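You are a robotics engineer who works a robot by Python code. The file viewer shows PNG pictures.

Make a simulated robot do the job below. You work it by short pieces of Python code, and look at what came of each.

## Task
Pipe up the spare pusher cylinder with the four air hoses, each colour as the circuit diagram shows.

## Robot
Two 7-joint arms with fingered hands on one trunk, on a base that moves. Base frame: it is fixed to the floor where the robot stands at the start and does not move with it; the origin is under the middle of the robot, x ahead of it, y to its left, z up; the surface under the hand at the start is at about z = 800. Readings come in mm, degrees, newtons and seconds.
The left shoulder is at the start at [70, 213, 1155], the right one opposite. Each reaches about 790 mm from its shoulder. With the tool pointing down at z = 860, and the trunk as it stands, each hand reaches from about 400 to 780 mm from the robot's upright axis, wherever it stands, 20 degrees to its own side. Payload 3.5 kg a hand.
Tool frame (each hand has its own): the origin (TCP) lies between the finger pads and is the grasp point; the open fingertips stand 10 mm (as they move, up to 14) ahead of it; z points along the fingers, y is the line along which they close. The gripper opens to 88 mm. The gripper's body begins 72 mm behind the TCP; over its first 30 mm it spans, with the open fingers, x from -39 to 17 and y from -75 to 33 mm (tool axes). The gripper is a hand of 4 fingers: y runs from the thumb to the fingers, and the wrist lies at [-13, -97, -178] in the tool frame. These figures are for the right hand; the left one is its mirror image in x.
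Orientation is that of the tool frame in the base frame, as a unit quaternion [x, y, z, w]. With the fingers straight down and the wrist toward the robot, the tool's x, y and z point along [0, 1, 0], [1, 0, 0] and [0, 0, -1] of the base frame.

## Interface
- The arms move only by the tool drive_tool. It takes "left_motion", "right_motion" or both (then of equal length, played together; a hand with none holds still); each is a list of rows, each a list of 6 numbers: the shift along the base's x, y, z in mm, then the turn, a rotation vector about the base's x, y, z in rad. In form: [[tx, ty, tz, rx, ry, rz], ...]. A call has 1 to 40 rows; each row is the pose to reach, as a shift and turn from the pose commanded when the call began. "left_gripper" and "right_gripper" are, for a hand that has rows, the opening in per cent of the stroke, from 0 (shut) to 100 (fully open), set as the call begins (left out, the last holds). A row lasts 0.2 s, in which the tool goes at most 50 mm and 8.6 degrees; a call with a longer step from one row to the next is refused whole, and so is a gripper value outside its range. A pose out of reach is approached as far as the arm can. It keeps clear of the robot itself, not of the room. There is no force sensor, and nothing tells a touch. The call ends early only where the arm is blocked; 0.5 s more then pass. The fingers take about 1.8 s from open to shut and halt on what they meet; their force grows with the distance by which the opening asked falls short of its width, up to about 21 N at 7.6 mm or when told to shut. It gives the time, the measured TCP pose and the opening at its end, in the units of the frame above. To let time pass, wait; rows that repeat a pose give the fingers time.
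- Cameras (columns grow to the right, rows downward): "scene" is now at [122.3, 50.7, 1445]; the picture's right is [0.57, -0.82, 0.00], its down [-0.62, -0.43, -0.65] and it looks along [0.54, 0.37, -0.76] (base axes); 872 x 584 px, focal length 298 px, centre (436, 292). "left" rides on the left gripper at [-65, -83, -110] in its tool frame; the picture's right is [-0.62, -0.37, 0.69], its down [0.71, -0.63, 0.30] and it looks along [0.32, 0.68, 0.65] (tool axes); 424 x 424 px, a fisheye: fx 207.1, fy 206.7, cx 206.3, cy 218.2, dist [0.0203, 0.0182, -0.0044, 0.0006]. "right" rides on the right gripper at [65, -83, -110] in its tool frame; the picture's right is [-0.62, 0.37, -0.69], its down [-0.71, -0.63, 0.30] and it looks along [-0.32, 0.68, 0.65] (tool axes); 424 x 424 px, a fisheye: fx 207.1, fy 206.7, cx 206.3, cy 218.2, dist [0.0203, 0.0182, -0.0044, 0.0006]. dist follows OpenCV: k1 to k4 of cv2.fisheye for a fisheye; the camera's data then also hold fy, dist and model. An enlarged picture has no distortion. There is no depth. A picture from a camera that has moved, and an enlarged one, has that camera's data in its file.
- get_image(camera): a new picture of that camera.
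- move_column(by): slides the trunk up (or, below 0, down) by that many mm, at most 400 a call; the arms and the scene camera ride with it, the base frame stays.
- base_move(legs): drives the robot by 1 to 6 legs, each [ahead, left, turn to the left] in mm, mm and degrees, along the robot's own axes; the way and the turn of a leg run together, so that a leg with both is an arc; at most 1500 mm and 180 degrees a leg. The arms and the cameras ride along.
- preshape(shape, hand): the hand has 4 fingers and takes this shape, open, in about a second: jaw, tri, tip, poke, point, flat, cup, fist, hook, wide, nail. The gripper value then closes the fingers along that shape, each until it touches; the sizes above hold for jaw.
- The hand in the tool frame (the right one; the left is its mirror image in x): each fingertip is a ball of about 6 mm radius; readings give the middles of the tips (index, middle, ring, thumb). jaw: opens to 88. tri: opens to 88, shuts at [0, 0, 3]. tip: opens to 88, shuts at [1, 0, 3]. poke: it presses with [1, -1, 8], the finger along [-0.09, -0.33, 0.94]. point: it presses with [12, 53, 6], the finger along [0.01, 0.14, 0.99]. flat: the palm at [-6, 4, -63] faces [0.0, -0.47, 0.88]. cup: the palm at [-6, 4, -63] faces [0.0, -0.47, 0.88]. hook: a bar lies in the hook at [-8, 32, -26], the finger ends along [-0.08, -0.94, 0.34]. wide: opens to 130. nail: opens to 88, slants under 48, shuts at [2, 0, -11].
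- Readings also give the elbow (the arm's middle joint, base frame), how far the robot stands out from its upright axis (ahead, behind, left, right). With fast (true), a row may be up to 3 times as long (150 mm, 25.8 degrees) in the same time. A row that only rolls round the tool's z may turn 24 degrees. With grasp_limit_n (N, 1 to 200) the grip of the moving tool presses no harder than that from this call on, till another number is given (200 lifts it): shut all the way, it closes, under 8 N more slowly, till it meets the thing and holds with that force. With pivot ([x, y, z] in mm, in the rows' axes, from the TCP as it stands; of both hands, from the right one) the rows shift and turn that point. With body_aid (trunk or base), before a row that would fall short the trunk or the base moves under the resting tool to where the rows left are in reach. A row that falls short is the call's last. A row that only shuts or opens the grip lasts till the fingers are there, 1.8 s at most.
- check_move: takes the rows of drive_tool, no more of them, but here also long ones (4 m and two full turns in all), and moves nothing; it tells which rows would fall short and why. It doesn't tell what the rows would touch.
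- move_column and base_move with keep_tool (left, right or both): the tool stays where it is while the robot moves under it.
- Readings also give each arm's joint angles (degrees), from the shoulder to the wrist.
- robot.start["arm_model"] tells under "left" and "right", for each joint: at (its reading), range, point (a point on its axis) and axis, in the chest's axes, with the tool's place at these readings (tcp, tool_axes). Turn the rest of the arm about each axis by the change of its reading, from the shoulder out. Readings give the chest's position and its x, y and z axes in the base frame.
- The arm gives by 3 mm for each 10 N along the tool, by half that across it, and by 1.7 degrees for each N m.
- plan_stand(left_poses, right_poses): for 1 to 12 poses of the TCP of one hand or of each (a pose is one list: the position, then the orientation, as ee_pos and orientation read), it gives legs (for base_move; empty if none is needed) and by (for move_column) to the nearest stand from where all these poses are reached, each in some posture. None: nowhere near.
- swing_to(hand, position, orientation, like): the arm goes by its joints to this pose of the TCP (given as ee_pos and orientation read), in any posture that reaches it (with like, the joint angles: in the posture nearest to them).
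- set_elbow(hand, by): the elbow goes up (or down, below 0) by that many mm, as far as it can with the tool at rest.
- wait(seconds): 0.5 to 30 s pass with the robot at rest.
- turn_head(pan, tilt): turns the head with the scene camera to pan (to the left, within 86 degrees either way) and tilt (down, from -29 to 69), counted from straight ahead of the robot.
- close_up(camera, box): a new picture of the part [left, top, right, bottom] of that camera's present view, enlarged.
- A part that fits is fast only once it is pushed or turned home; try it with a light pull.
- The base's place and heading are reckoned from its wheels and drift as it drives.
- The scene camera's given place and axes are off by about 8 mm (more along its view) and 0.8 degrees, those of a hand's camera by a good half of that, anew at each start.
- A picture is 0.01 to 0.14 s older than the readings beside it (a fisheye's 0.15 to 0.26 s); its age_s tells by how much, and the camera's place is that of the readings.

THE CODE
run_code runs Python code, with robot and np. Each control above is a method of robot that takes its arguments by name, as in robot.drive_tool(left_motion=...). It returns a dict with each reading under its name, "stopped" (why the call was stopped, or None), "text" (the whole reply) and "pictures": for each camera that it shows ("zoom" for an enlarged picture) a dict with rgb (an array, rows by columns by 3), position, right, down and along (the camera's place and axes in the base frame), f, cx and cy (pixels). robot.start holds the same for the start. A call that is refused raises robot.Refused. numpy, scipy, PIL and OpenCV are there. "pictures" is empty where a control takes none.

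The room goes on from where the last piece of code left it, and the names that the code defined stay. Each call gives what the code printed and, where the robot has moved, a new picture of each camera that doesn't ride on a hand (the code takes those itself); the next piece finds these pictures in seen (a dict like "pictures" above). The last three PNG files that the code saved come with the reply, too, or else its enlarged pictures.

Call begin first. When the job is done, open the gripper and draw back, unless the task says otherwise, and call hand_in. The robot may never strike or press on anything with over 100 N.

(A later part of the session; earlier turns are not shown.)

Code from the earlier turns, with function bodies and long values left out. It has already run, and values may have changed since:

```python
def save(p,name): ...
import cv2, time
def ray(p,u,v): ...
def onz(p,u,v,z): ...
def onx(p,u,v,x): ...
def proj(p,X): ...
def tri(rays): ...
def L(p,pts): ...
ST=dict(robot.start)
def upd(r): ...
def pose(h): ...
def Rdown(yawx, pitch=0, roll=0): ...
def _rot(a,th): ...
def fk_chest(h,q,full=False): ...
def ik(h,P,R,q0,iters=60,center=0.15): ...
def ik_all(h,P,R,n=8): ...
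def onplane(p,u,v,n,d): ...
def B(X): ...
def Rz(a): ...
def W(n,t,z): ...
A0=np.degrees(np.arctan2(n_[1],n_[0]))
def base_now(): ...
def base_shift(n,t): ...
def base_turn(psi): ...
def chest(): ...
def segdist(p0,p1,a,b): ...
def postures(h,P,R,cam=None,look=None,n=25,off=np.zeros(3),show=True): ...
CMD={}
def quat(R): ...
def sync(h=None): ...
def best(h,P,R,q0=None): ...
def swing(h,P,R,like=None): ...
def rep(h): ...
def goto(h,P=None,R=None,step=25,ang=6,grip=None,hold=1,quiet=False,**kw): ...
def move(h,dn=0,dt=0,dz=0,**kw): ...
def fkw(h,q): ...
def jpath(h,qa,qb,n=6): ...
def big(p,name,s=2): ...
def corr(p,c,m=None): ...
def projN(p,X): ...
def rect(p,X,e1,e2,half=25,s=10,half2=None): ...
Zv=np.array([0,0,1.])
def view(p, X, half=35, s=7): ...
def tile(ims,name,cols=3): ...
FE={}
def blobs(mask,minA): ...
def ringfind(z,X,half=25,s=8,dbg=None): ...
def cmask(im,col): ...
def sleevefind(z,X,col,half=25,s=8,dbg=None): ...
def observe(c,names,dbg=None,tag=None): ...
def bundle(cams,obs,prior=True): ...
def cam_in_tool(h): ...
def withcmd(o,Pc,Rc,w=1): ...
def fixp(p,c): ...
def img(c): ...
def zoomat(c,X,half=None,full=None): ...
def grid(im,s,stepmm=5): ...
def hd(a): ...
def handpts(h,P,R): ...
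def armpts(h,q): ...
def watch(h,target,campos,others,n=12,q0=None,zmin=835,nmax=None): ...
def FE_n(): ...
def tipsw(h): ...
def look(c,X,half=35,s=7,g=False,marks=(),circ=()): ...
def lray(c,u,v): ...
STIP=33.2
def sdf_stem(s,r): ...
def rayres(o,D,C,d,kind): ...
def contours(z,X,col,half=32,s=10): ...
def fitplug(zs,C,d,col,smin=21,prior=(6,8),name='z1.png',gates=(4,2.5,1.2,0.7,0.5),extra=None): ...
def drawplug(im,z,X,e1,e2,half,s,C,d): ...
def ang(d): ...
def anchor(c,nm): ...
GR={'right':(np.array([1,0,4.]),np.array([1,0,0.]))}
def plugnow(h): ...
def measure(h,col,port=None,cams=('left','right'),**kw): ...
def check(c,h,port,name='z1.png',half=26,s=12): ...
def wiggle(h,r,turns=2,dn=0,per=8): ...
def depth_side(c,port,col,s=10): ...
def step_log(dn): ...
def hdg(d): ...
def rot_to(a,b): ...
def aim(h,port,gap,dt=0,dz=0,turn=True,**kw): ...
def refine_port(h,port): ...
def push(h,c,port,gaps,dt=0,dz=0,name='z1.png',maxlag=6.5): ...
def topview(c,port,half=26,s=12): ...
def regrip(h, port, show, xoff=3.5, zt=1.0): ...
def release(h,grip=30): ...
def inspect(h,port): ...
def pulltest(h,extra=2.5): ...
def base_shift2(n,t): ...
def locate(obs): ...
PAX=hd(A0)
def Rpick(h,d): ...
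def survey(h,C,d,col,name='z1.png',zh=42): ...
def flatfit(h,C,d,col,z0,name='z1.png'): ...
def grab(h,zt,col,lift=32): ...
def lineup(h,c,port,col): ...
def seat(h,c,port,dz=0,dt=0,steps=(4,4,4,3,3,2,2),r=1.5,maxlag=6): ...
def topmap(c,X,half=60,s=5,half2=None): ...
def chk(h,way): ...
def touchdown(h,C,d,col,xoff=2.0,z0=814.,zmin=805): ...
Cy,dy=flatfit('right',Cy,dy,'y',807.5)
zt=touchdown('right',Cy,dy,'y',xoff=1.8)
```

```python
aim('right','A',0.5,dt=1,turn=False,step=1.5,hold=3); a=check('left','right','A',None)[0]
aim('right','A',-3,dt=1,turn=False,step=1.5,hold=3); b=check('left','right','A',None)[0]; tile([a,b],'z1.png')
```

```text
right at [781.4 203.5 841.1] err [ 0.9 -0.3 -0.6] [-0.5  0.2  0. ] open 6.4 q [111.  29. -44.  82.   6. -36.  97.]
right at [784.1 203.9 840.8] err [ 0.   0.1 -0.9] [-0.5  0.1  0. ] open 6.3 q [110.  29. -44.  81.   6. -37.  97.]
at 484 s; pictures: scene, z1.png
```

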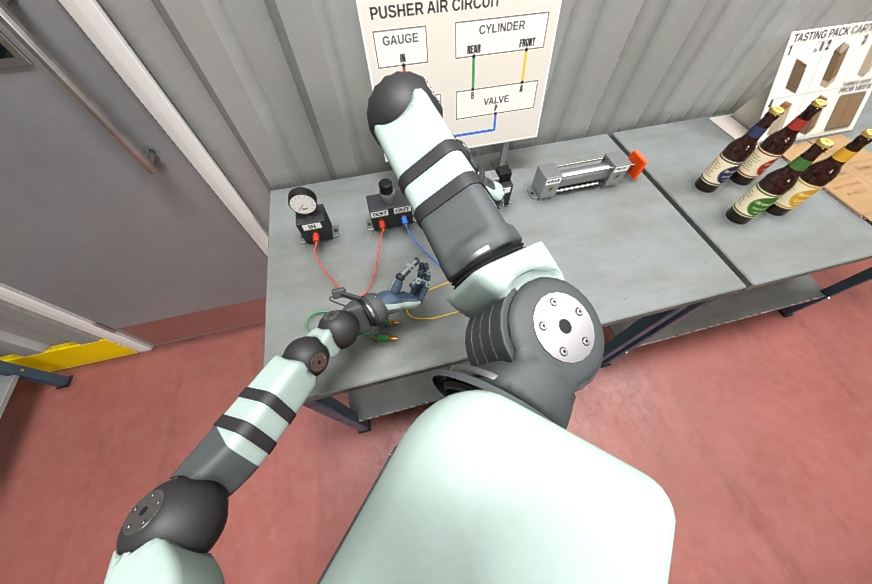

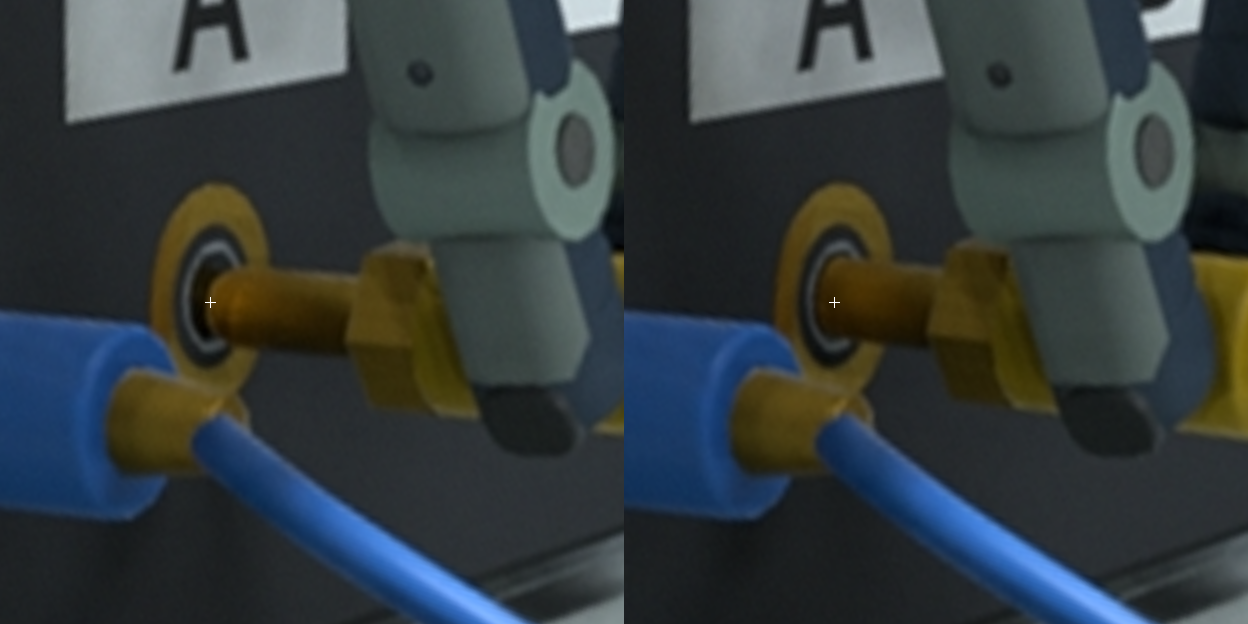

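```python
def work(h,c,port,steps=(5,4,4,3,3,2,2,2),r=1.5,maxlag=6):
    ims=[]
    for dn in steps:
        wiggle(h,r,dn=dn,turns=1); ims.append(look(c,FE[port]-14*PAX,22,9))
        e=B(pose(h)[0]-CMD[h][0])
        if e[0]<-maxlag or abs(e[2])>3.5: break
    print(ST[h+'_fingertips']); tile(ims,'z1.png',4)
move('right',dz=0.9,dt=0.4,hold=0,quiet=True); work('right','left','A')
```

```text
right at [789.  203.8 842.1] err [-0.  -0.4 -0.5] [-0.5  0.3 -0.2] open 4.7 q [110.  30. -44.  79.   6. -38.  96.]
right at [792.8 202.7 842.5] err [-0.3 -1.5 -0.1] [-0.5  0.3 -0.2] open 4.7 q [110.  30. -44.  78.   6. -39.  96.]
right at [793.8 203.5 842. ] err [-3.2 -0.7 -0.6] [-0.1  0.2 -0.6] open 4.8 q [109.  31. -43.  77.   6. -40.  96.]
right at [795.6 203.1 842.1] err [-4.5 -1.1 -0.5] [-0.3  0.3 -0.6] open 4.8 q [109.  31. -43.  76.   6. -40.  96.]
right at [797.4 202.7 843.4] err [-5.7 -1.5  0.8] [-0.2  0.6 -0.9] open 4.7 q [109.  31. -43.  75.   6. -41.  96.]
right at [798.7 203.4 843.2] err [-6.4 -0.8  0.6] [-0.3  0.7 -0.9] open 4.7 q [108.  32. -43.  74.   6. -42.  96.]
[[9.1, 9.0, 2.8], [-9.9, 9.4, 3.4], [-20.6, -3.2, -55.0], [-2.7, -10.1, 1.9]]
at 498 s; pictures: scene, z1.png
```

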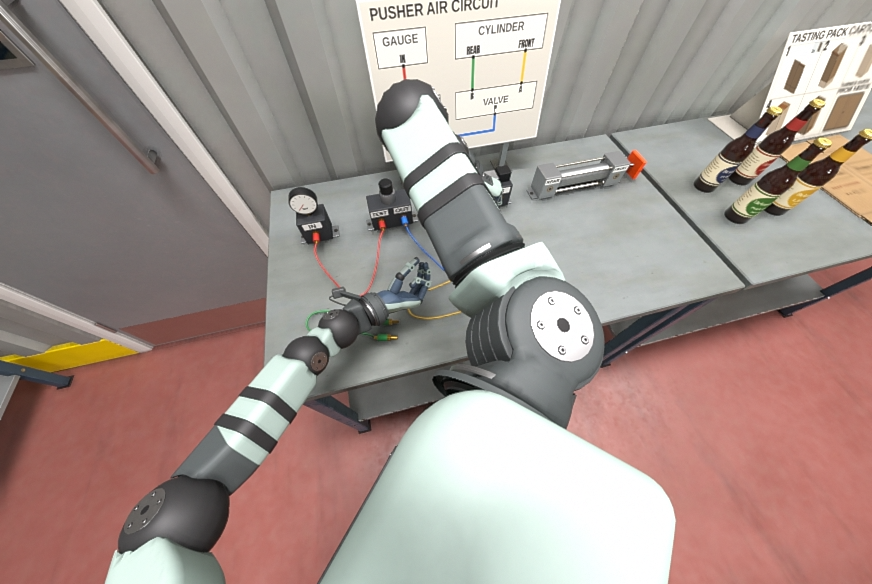

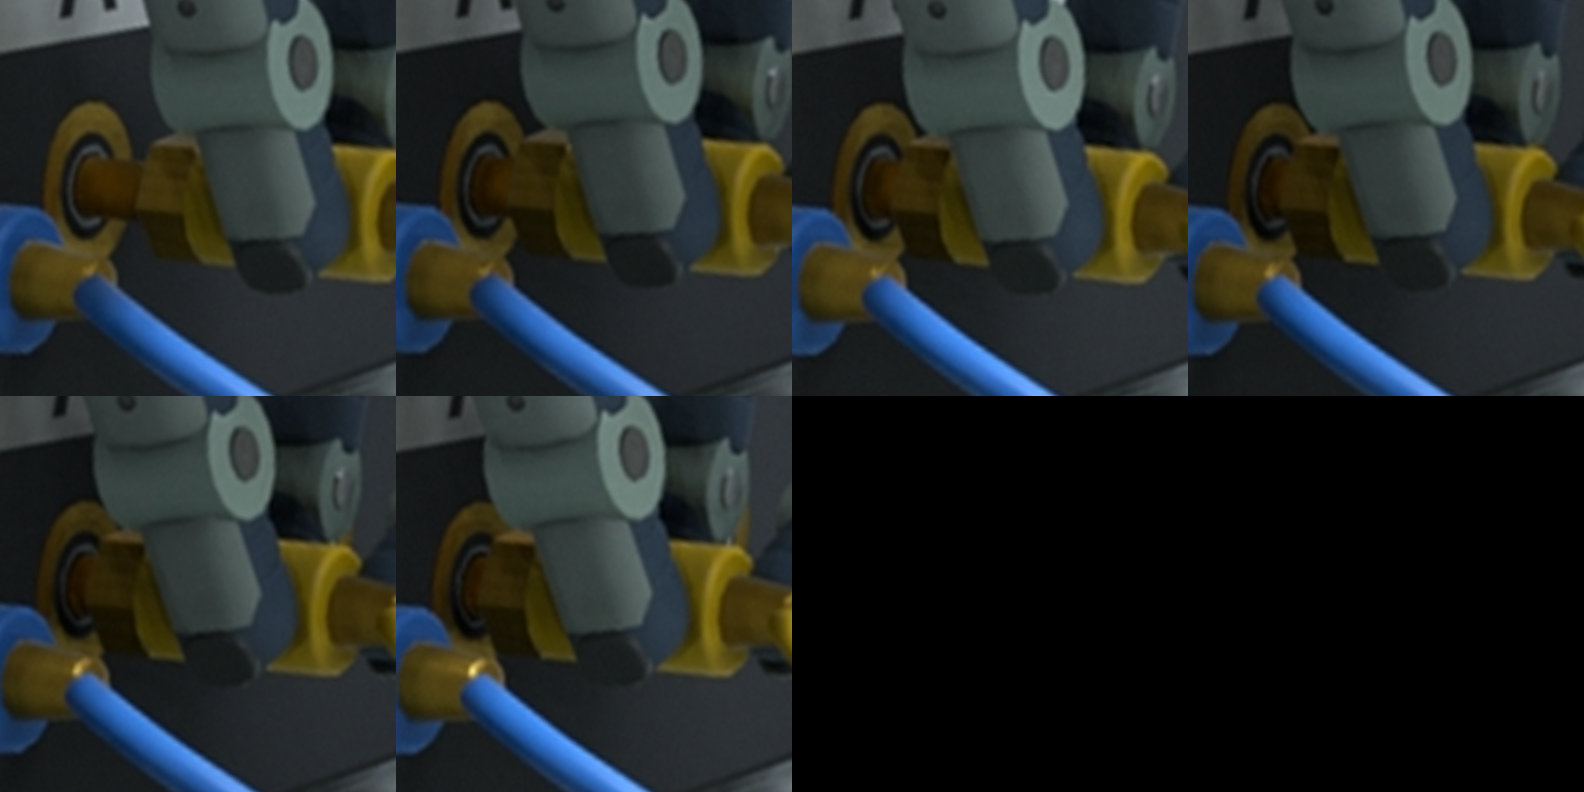

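```python
move('right',dt=0.8,hold=0,quiet=True); work('right','left','A',steps=(0,0,0.5,1),r=2.2,maxlag=7)
```

```text
right at [800.3 202.2 843.2] err [-4.7 -2.8  0.6] [-0.3  0.3 -0.6] open 5.0 q [108.  31. -43.  74.   7. -42.  96.]
right at [800.4 202.5 843.5] err [-4.7 -2.5  0.9] [-0.3  0.3 -0.6] open 5.0 q [109.  31. -43.  74.   7. -42.  96.]
right at [800.5 202.5 843.4] err [-5.1 -2.5  0.8] [-0.3  0.4 -0.6] open 5.0 q [109.  32. -43.  74.   7. -42.  96.]
right at [800.7 202.4 843.4] err [-5.9 -2.6  0.8] [-0.3  0.4 -0.8] open 5.0 q [108.  32. -42.  74.   7. -42.  96.]
[[9.1, 9.0, 2.8], [-10.2, 9.3, 4.0], [-20.6, -3.2, -55.0], [-3.0, -9.8, 1.8]]
at 508 s; pictures: scene, z1.png
```

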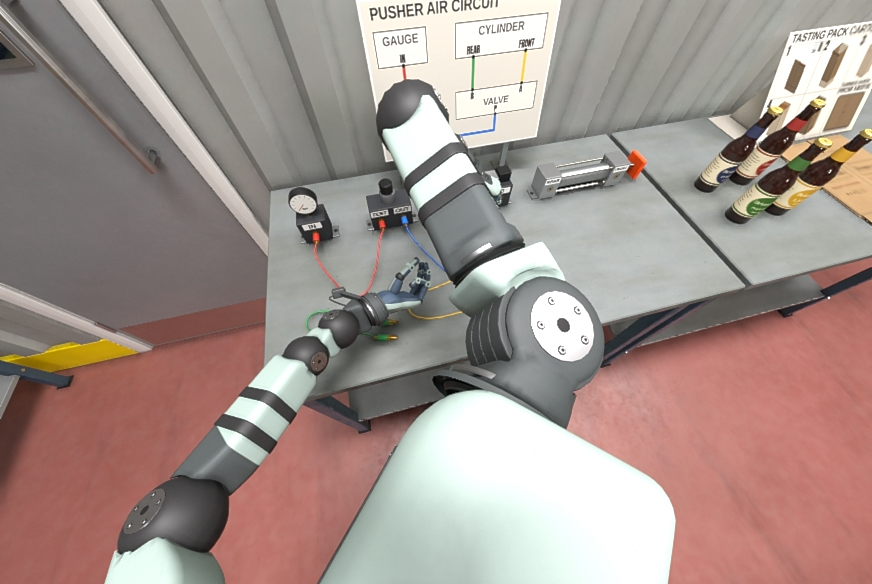

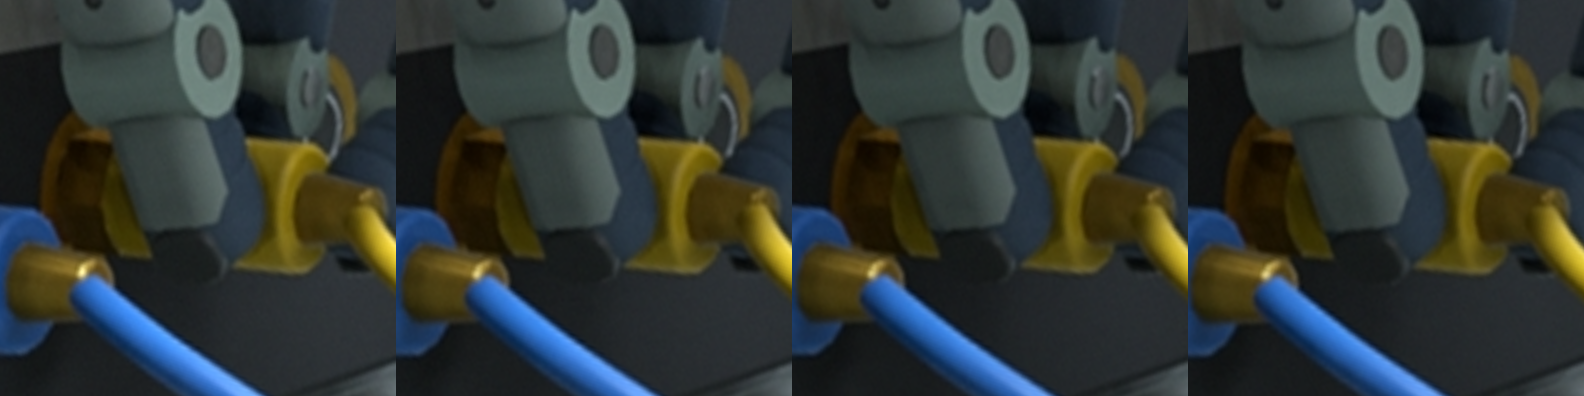

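```python
move('right',dt=-1.5,hold=0,quiet=True); pulltest('right',2)
release('right',27); tile([inspect('right','A'),look('left',FE['A']-14*PAX,22,8)],'z0.png')
goto('right',W(620,100,920),Rdown(-20),hold=3); f=img('right'); big(f,'z1.png')
```

```text
right at [799.8 203.3 843.2] err [ 2.2 -0.2  0.6] [-0.  -0.1 -0.3] open 4.7 q [110.  31. -43.  76.   7. -40.  96.]
right at [620.3 100.4 920.8] err [0.3 0.4 0.8] [ 0.   0.  -0.1] open 23.9 q [133.  30. -68. 111.   4. -29.  95.]
at 519 s; pictures: scene, z0.png, z1.png
```

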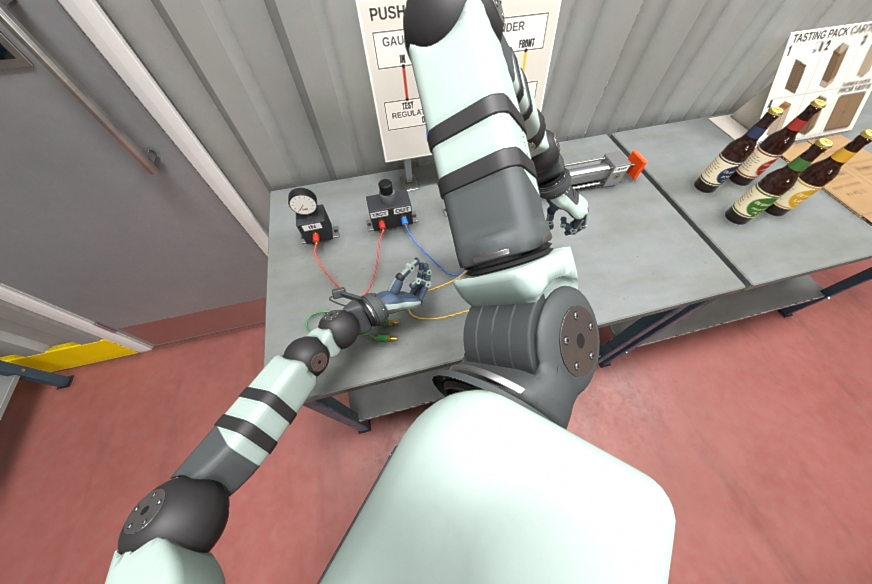

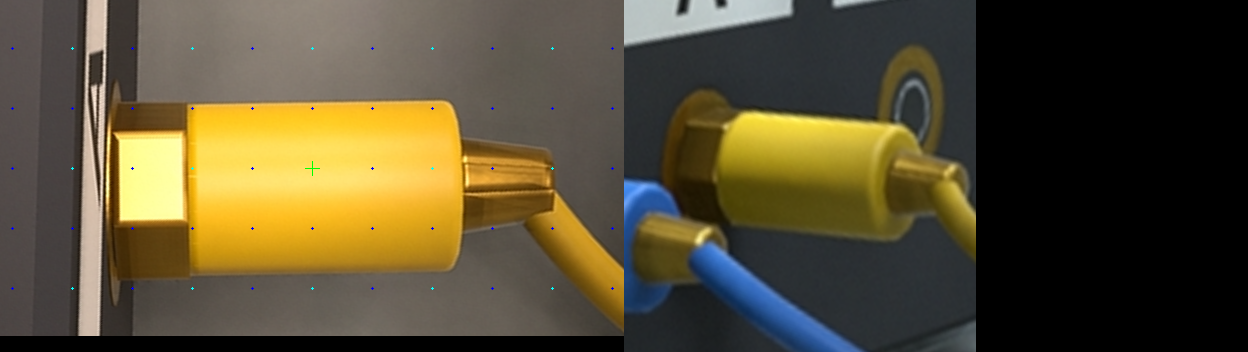

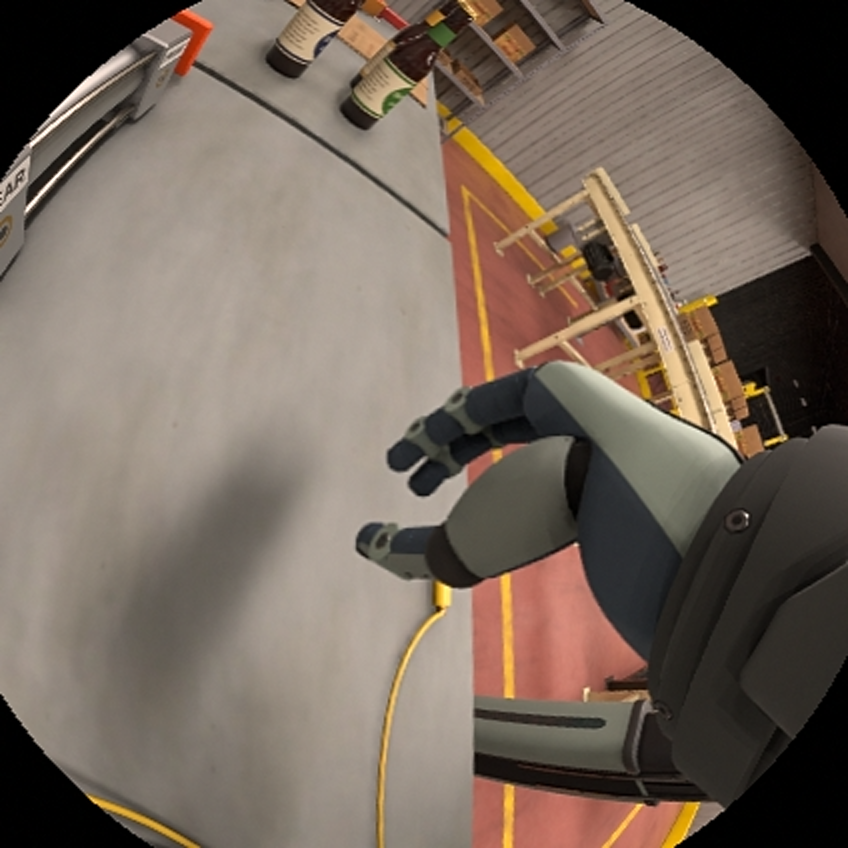

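```python
print(B(onz(f,442/2,595/2,807.5)))
Cy=W(470,121,807.5); dy=hd(-97.4); R=Rpick('right',dy)
way=[(W(560,125,870),Rdown(-55)),(Cy+R@np.array([0,-18,-38.]),R),(Cy+[0,0,2],R)]
chk('right',way)
goto('right',*way[0],step=20,hold=0); goto('right',*way[1],step=20,hold=3,grip=28)
Cy,dy=flatfit('right',Cy,dy,'y',807.5); print(B(Cy),ang(dy))
```

```text
[473.67 125.59 807.5 ]
every row is in reach
right at [559.5 124.8 870.8] err [-0.5 -0.2  0.8] [ 0.   0.3 -0.4] open 23.9 q [138.  41. -63. 109.   9. -42. 124.]
right at [487.6 116.4 846.9] err [0.4 0.8 1.4] [-0.1  0.5 -0.5] open 24.3 q [158.  55. -83. 107.   0. -50. 153.]
[464.7  121.65 807.5 ] (np.float64(-91.1), np.float64(-0.0))
at 523 s; pictures: scene, z1.png
```

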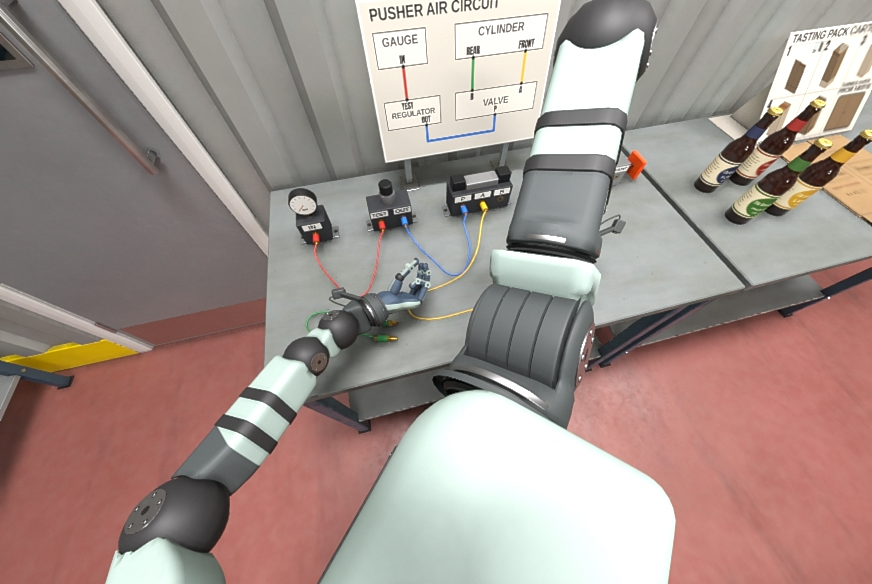

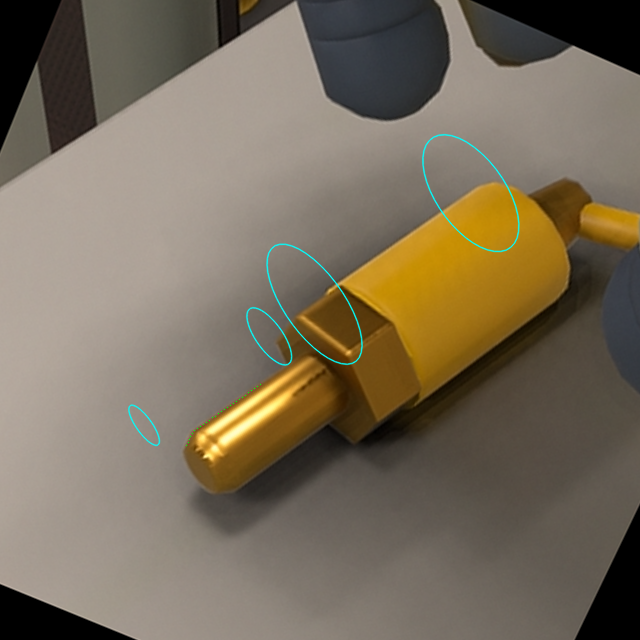

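```python
def seed(c,uvC,uvT,z0=807.5):
    o,a=lray(c,*uvC); C=o+a*(z0-o[2])/a[2]; o,a=lray(c,*uvT); T=o+a*(z0-o[2])/a[2]; d=hd(hdg(T-C)); return T-STIP*d,d
_=look('right',W(470,121,807.5)+12*hd(-97.4),32,10)
Cy,dy=seed('right',(458,290),(200,468))
Cy,dy=flatfit('right',Cy,dy,'y',807.5); print(B(Cy),ang(dy))
```

```text
[472.75 122.35 807.5 ] (np.float64(-91.9), np.float64(-0.0))
at 523 s; pictures: z1.png
```

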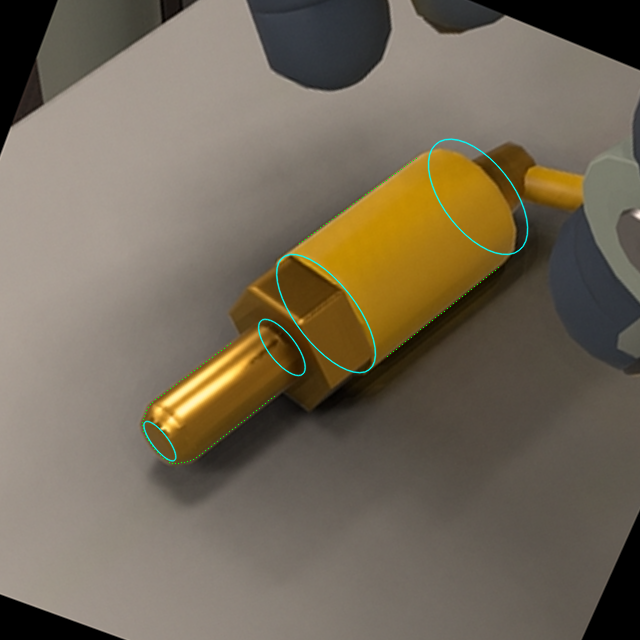

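```python
def pick(h,C,d,col,xoff=1.2,zt=809.7):
    R=Rpick(h,d); P=C-xoff*d
    goto(h,np.r_[P[:2],826],R,step=12,hold=0,quiet=True); goto(h,np.r_[P[:2],813],step=5,hold=1,quiet=True)
    goto(h,np.r_[P[:2],zt-0.8],step=2,hold=2)
    grab(h,zt,col)
pick('right',Cy,dy,'y')
```

```text
right at [472.7 123.7 811.8] err [-0.1  0.2  2.9] [-0.2  0.3 -0.3] open 24.4 q [147.  58. -71. 111.   6. -37. 142.]
[[7.8, 8.7, 2.9], [-9.0, 11.2, 3.3], [-20.7, -5.0, -54.7], [-0.9, -10.7, 1.9]]
right at [472.6 124.5 843.6] err [-0.2  1.   1.6] [-0.3  0.4 -0.5] open 7.3 q [149.  52. -75. 115.   4. -40. 140.]
[[3.0, 9.7, 4.2], [-8.0, 8.0, 2.2], [-21.7, -2.5, -55.5], [1.5, -10.7, 1.7]]
at 531 s; pictures: scene, z0.png
```

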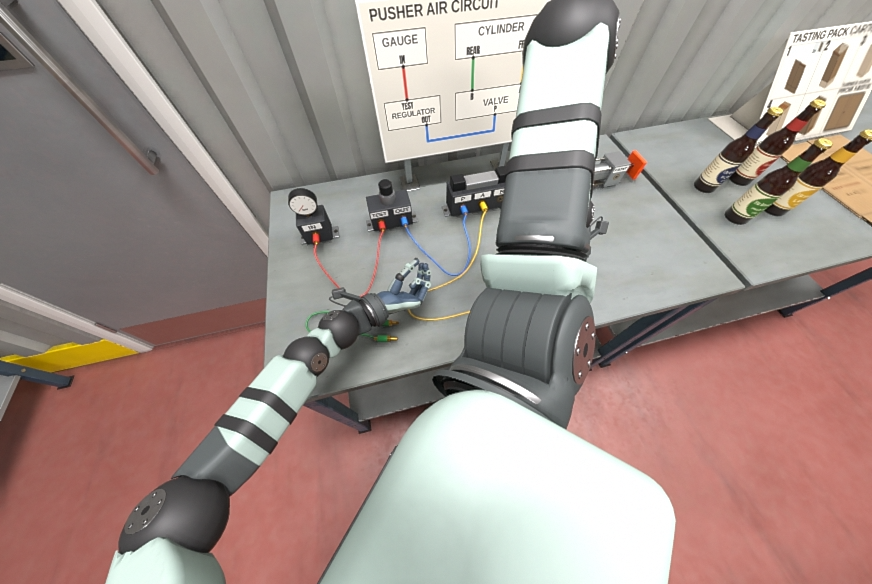

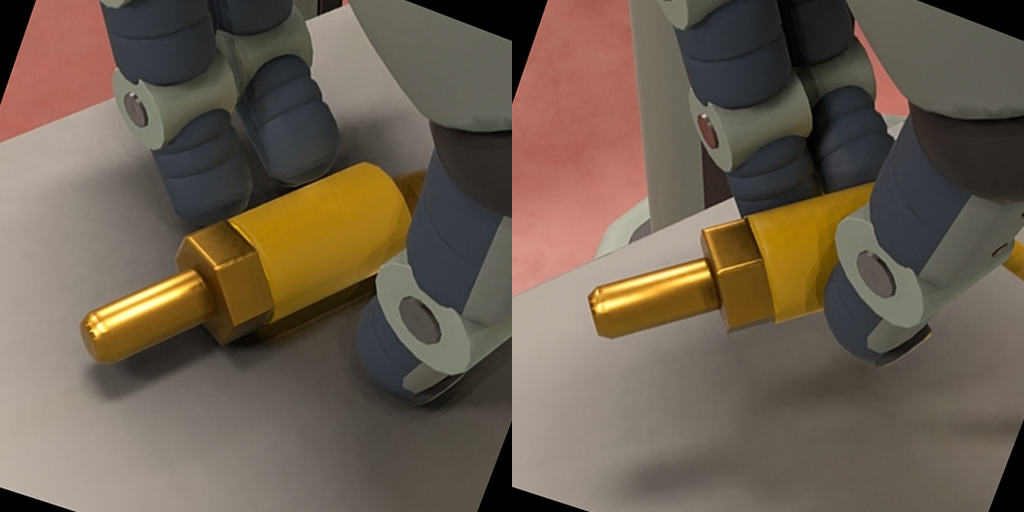

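```python
goto('right',W(560,135,855),Rdown(-35),step=15,ang=4,hold=0)
goto('right',W(660,160,860),Rdown(A0+10),step=15,ang=4,hold=0)
move('left',dz=20,hold=0,quiet=True)
base_shift2(120,260); base_shift2(120,50)
for h in CMD: CMD[h]=(pose(h)[0],CMD[h][1])
f=img('right'); big(f,'z0.png'); print(ST['right_fingertips'])
```

```text
right at [561.4 134.7 855.5] err [ 1.4 -0.3  0.5] [-0.3  0.2 -0.4] open 7.6 q [132.  37. -57. 117.  11. -26. 112.]
right at [660.5 159.8 860.6] err [ 0.5 -0.2  0.6] [-0.3 -0.2 -0.2] open 5.0 q [125.  28. -53. 119.   6.   4.  76.]
left at [596.9 215.3 946.3] err [0.7 0.1 0.5] [ 0.  -0.1  0.4] open 6.1 q [ 64. -14.  82.  71.   9. -20.  95.]
right at [660.  -52.  859.5] err [ 5.2  1.5 -0.5] [-0.2 -0.3  0.1] open 5.0 q [125.  28. -53. 119.   6.   4.  76.]
(array([119.52, 259.66]), np.float64(45.17579715878168))
left at [597.8   4.5 944.9] err [-0.2  5.8 -0.9] [ 0.2 -0.2  0.5] open 6.1 q [ 64. -14.  82.  71.   9. -20.  95.]
right at [ 661.2 -262.1  859.5] err [ 4.   7.7 -0.5] [-0.2 -0.3 -0. ] open 5.0 q [125.  28. -54. 119.   6.   4.  76.]
(array([121.32,  42.33]), np.float64(45.27579715878167))
[[6.5, 8.9, 4.2], [-8.0, 10.3, 2.8], [-21.7, -2.5, -55.5], [0.1, -10.2, 2.5]]
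at 542 s; pictures: scene, z0.png
```

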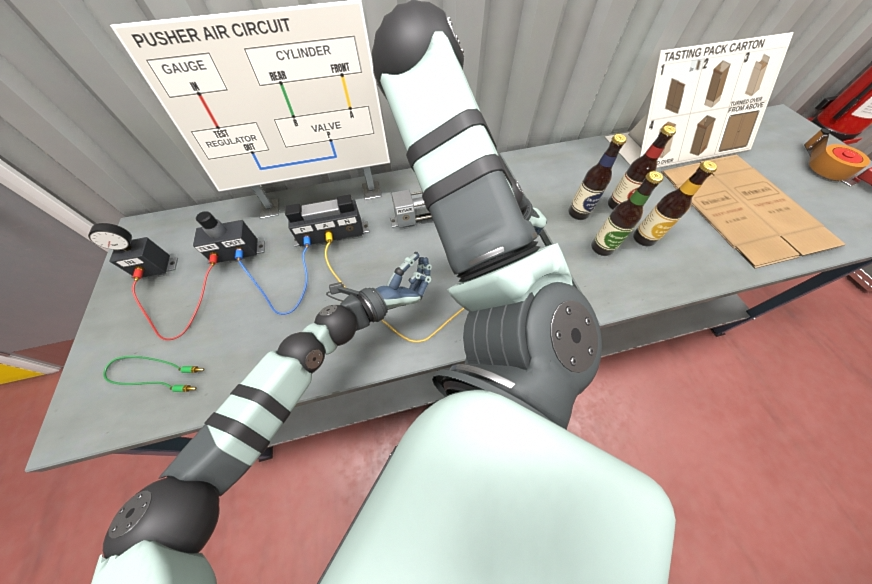

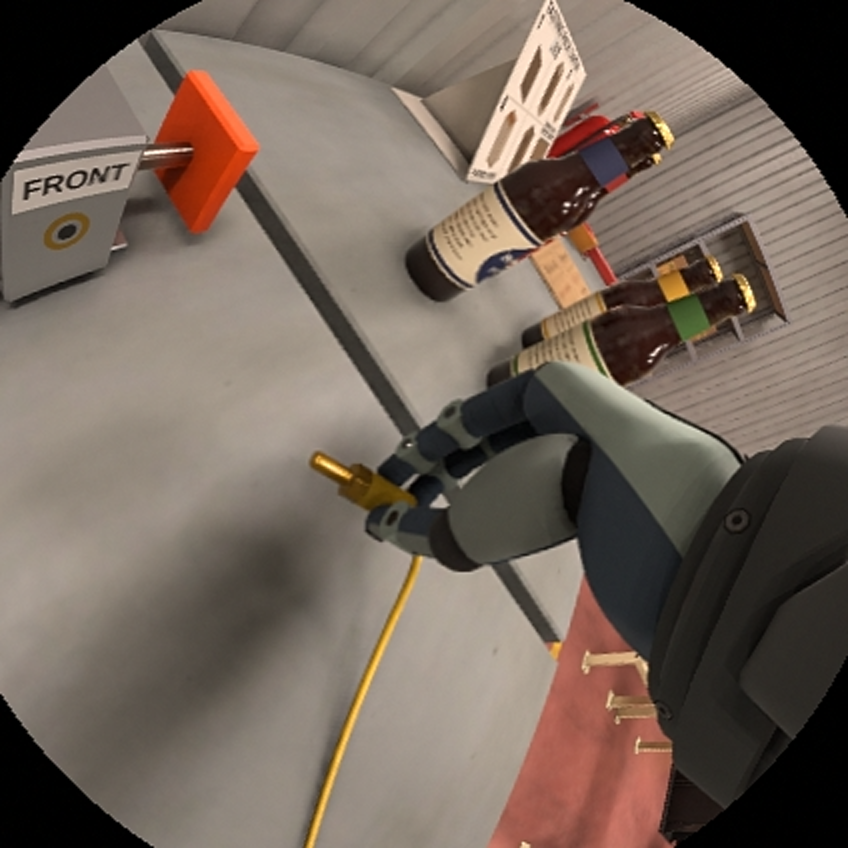

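```python
FE['FRONT']=onz(f,67/2-.25,231/2-.25,839.5); print(B(FE['FRONT']))
OBS=[]; dbg=[]; print(observe('right',['FRONT'],dbg,0))
tF=B(FE['FRONT'])[1]
for k,(n,t,z,yw) in enumerate([(690,tF+60,850,35),(700,tF-35,870,10),(715,tF,845,10)]):
    goto('right',W(n,t,z),Rdown(yw),step=15,hold=3); print('   ',observe('right',['FRONT'],dbg,k+1))
locate(OBS)
move('left',dz=-20,dt=20,hold=3); anchor('left','FRONT')
GR['right']=(np.array([1.5,-1,2.]),np.array([1.,0,0]))
C,d=plugnow('right'); tile([look('left',C+12*d,32,10,marks=[C,C+STIP*d]),look('right',C+12*d,32,10,marks=[C,C+STIP*d])],'z0.png'); print(ST['right_fingertips'])
```

```text
[ 817.24 -220.02  839.5 ]
['FRONT']
right at [ 690.3 -159.7  851. ] err [0.3 0.3 1. ] [-0.3 -0.2  0.2] open 5.0 q [122.  16. -41. 122.  10.   6.  77.]
    ['FRONT']
right at [ 700.3 -253.9  870.6] err [0.3 1.1 0.6] [-0.2 -0.1 -0. ] open 5.0 q [125.  28. -51. 108.  10. -13.  83.]
    ['FRONT']
right at [ 714.7 -219.9  846.3] err [-0.3  0.2  1.3] [-0.3 -0.1 -0. ] open 4.9 q [120.  27. -43. 105.  13. -16.  88.]
    ['FRONT']
FRONT [ 818.68 -218.27  836.58] [2.5 0.2 2.2 0.2]
left at [598.6  26.7 925.8] err [0.8 2.2 0.9] [-0.  -0.1  0.5] open 6.1 q [ 63. -12.  81.  69.   8. -23.  94.]
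anchor left FRONT [ 0.   -8.25  1.54]
[[6.5, 8.9, 4.2], [-8.0, 10.3, 2.8], [-21.7, -2.5, -55.5], [0.1, -10.2, 2.5]]
at 550 s; pictures: scene, z0.png
```

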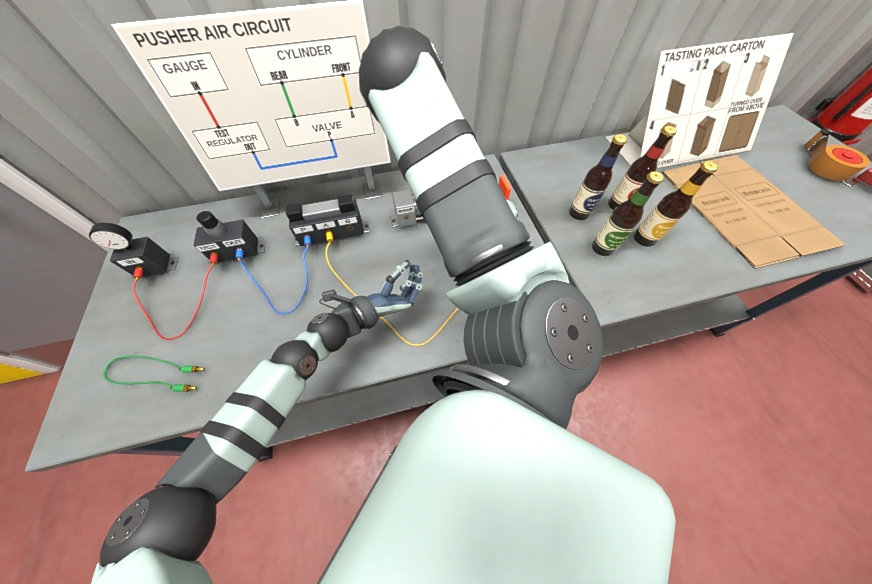

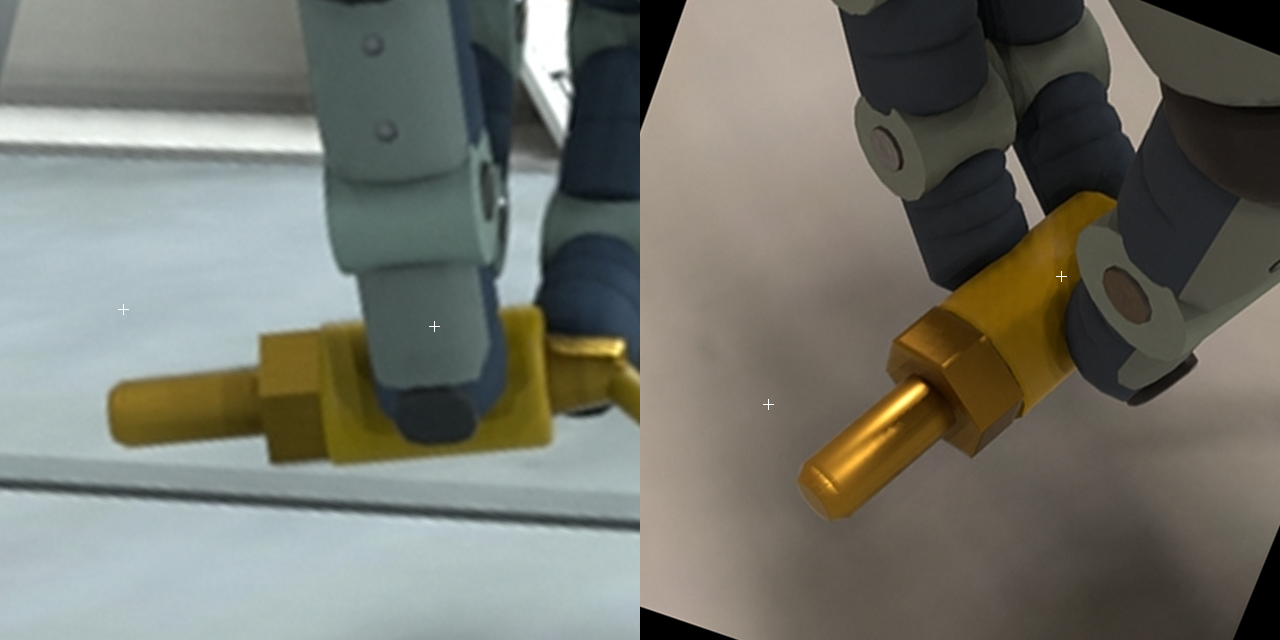

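```python
goto('right',W(705,tF,822),step=8,hold=0,quiet=True); goto('right',W(705,tF,812.5),step=3,hold=2)
goto('right',grip=32,hold=6,quiet=True); move('right',dz=33,dt=15,step=8,hold=3)
X=W(712,tF,807.5); a=look('right',X,40,8); tile([a],'z0.png')
```

```text
right at [ 705.2 -219.3  811.9] err [ 0.2  0.7 -0.6] [-0.4 -0.4 -0.1] open 4.3 q [116.  29. -39. 104.  13. -12.  91.]
right at [ 705.4 -203.3  847.1] err [0.4 1.7 1.6] [-0.3 -0.1 -0.1] open 27.5 q [121.  25. -42. 108.  14. -15.  90.]
at 556 s; pictures: scene, z0.png
```

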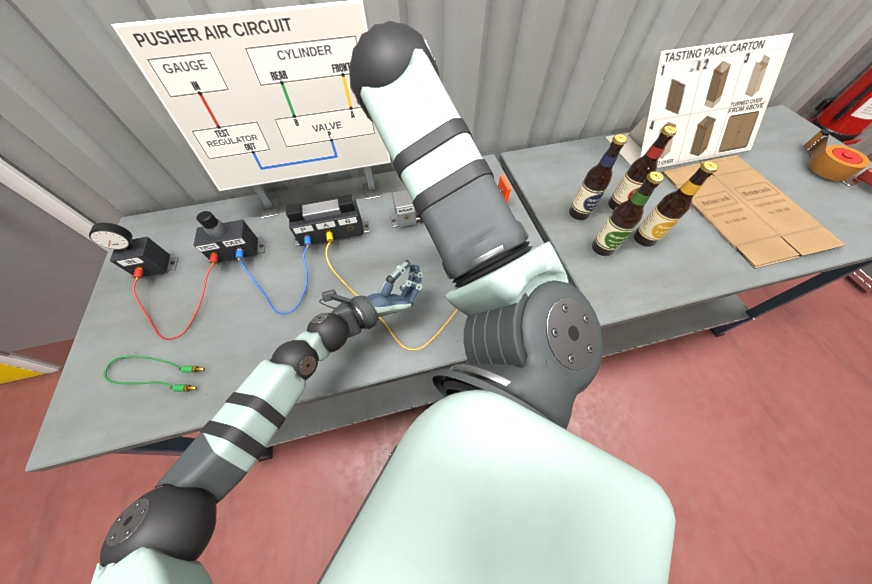

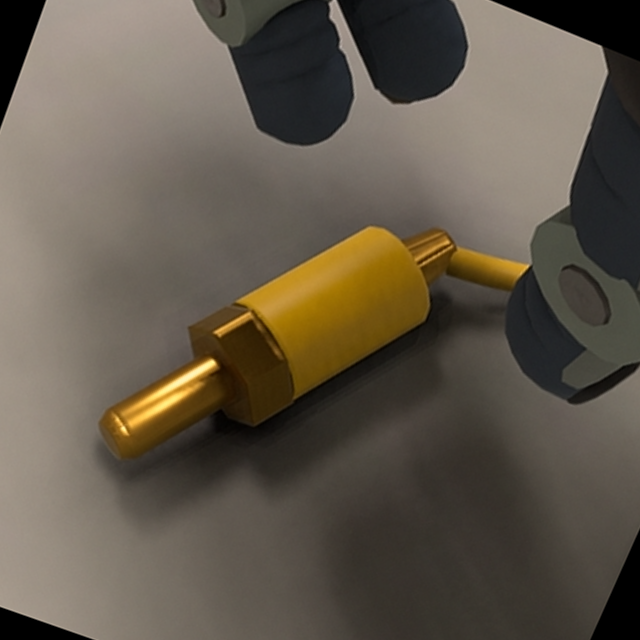

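```python
Cy,dy=seed('right',(330,311),(114,437))
Cy,dy=flatfit('right',Cy,dy,'y',807.0); print(B(Cy),ang(dy))
zt=touchdown('right',Cy,dy,'y',xoff=0.3,z0=813); print(zt)
```

```text
[ 709.14 -221.07  807.  ] (np.float64(7.7), np.float64(0.0))
z 811.8 sunk 0.67 step 0.67 read 1.4 1.0
z 810.5 sunk 2.19 step 1.52 read 0.5 0.99
z 809.2 sunk 3.25 step 1.06 read -0.5 0.99
z 808.0 sunk 3.91 step 0.66 read 0.6 0.99
z 806.8 sunk 3.89 step -0.02 read 3.4 0.99
z 805.5 sunk 3.99 step 0.10 read 4.9 0.99
809.0099162986264
at 563 s; pictures: scene, z1.png
```

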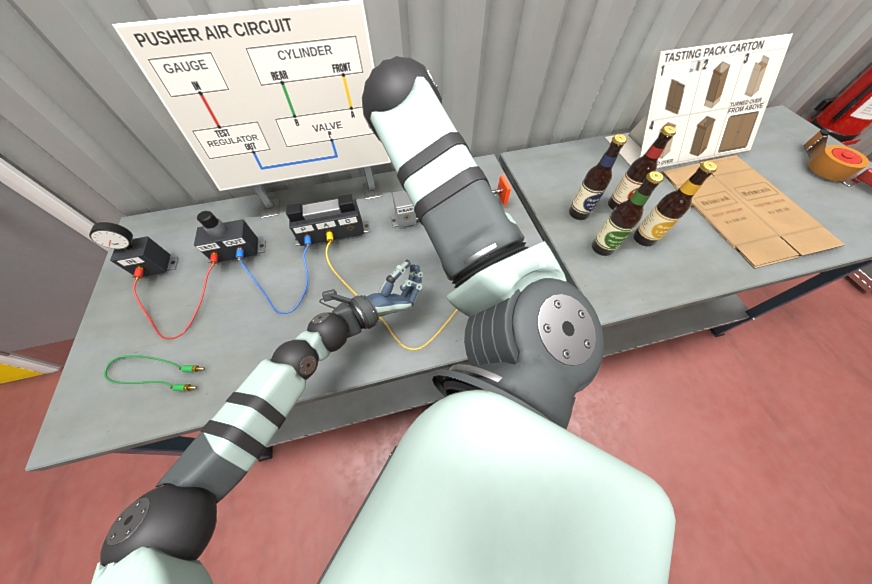

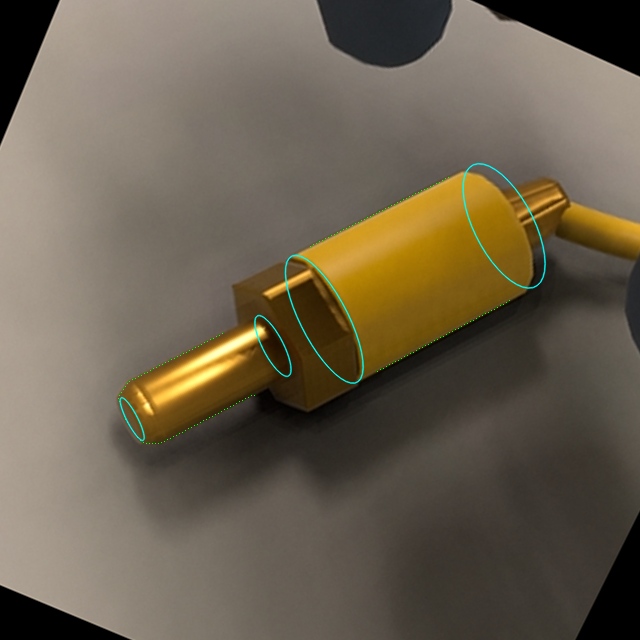

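```python
grab('right',809.1,'y')
import shutil; shutil.copy('z0.png','z2.png')
FE['FRONT']=W(818.2,-218.5,838.7); GR['right']=(np.array([1.,-1,2.5]),np.array([1.,0,0]))
lineup('right','left','FRONT','y')
```

```text
[[7.8, 8.1, 2.7], [-9.1, 9.1, 3.2], [-20.6, -5.0, -54.9], [-0.6, -12.5, 2.0]]
right at [ 707.9 -220.1  842.3] err [-0.9  1.   0.9] [-0.5 -0.4  0.3] open 6.9 q [120.  26. -45. 109.  11.  -7.  83.]
[[9.4, 6.3, 2.3], [-6.5, 9.0, 3.3], [-20.8, -4.1, -55.4], [-0.6, -12.5, 2.0]]
port [ 818.2 -218.5  838.7] -> [ 817.79 -216.35  838.7 ]
anchor left FRONT [ 0.    0.27 -3.15]
in hand [5.38 5.99 4.26] [ 0.98 -0.21 -0.01] dir (np.float64(12.3), np.float64(0.4)) tip-port [-65.97  -2.06  -1.51]
anchor left FRONT [ 0.   -0.22  0.3 ]
in hand [11.26 12.7   5.97] [ 0.84 -0.54 -0.05] dir (np.float64(20.4), np.float64(2.6)) tip-port [-21.83   3.78  -0.23]
right at [ 780.6 -198.3  846.6] err [1.3 1.4 1.6] [-0.6  0.  -0. ] open 5.7 q [107.  36. -34.  64.  20. -62. 104.]
at 574 s; pictures: scene, z2.png, z0.png, z1.png
```

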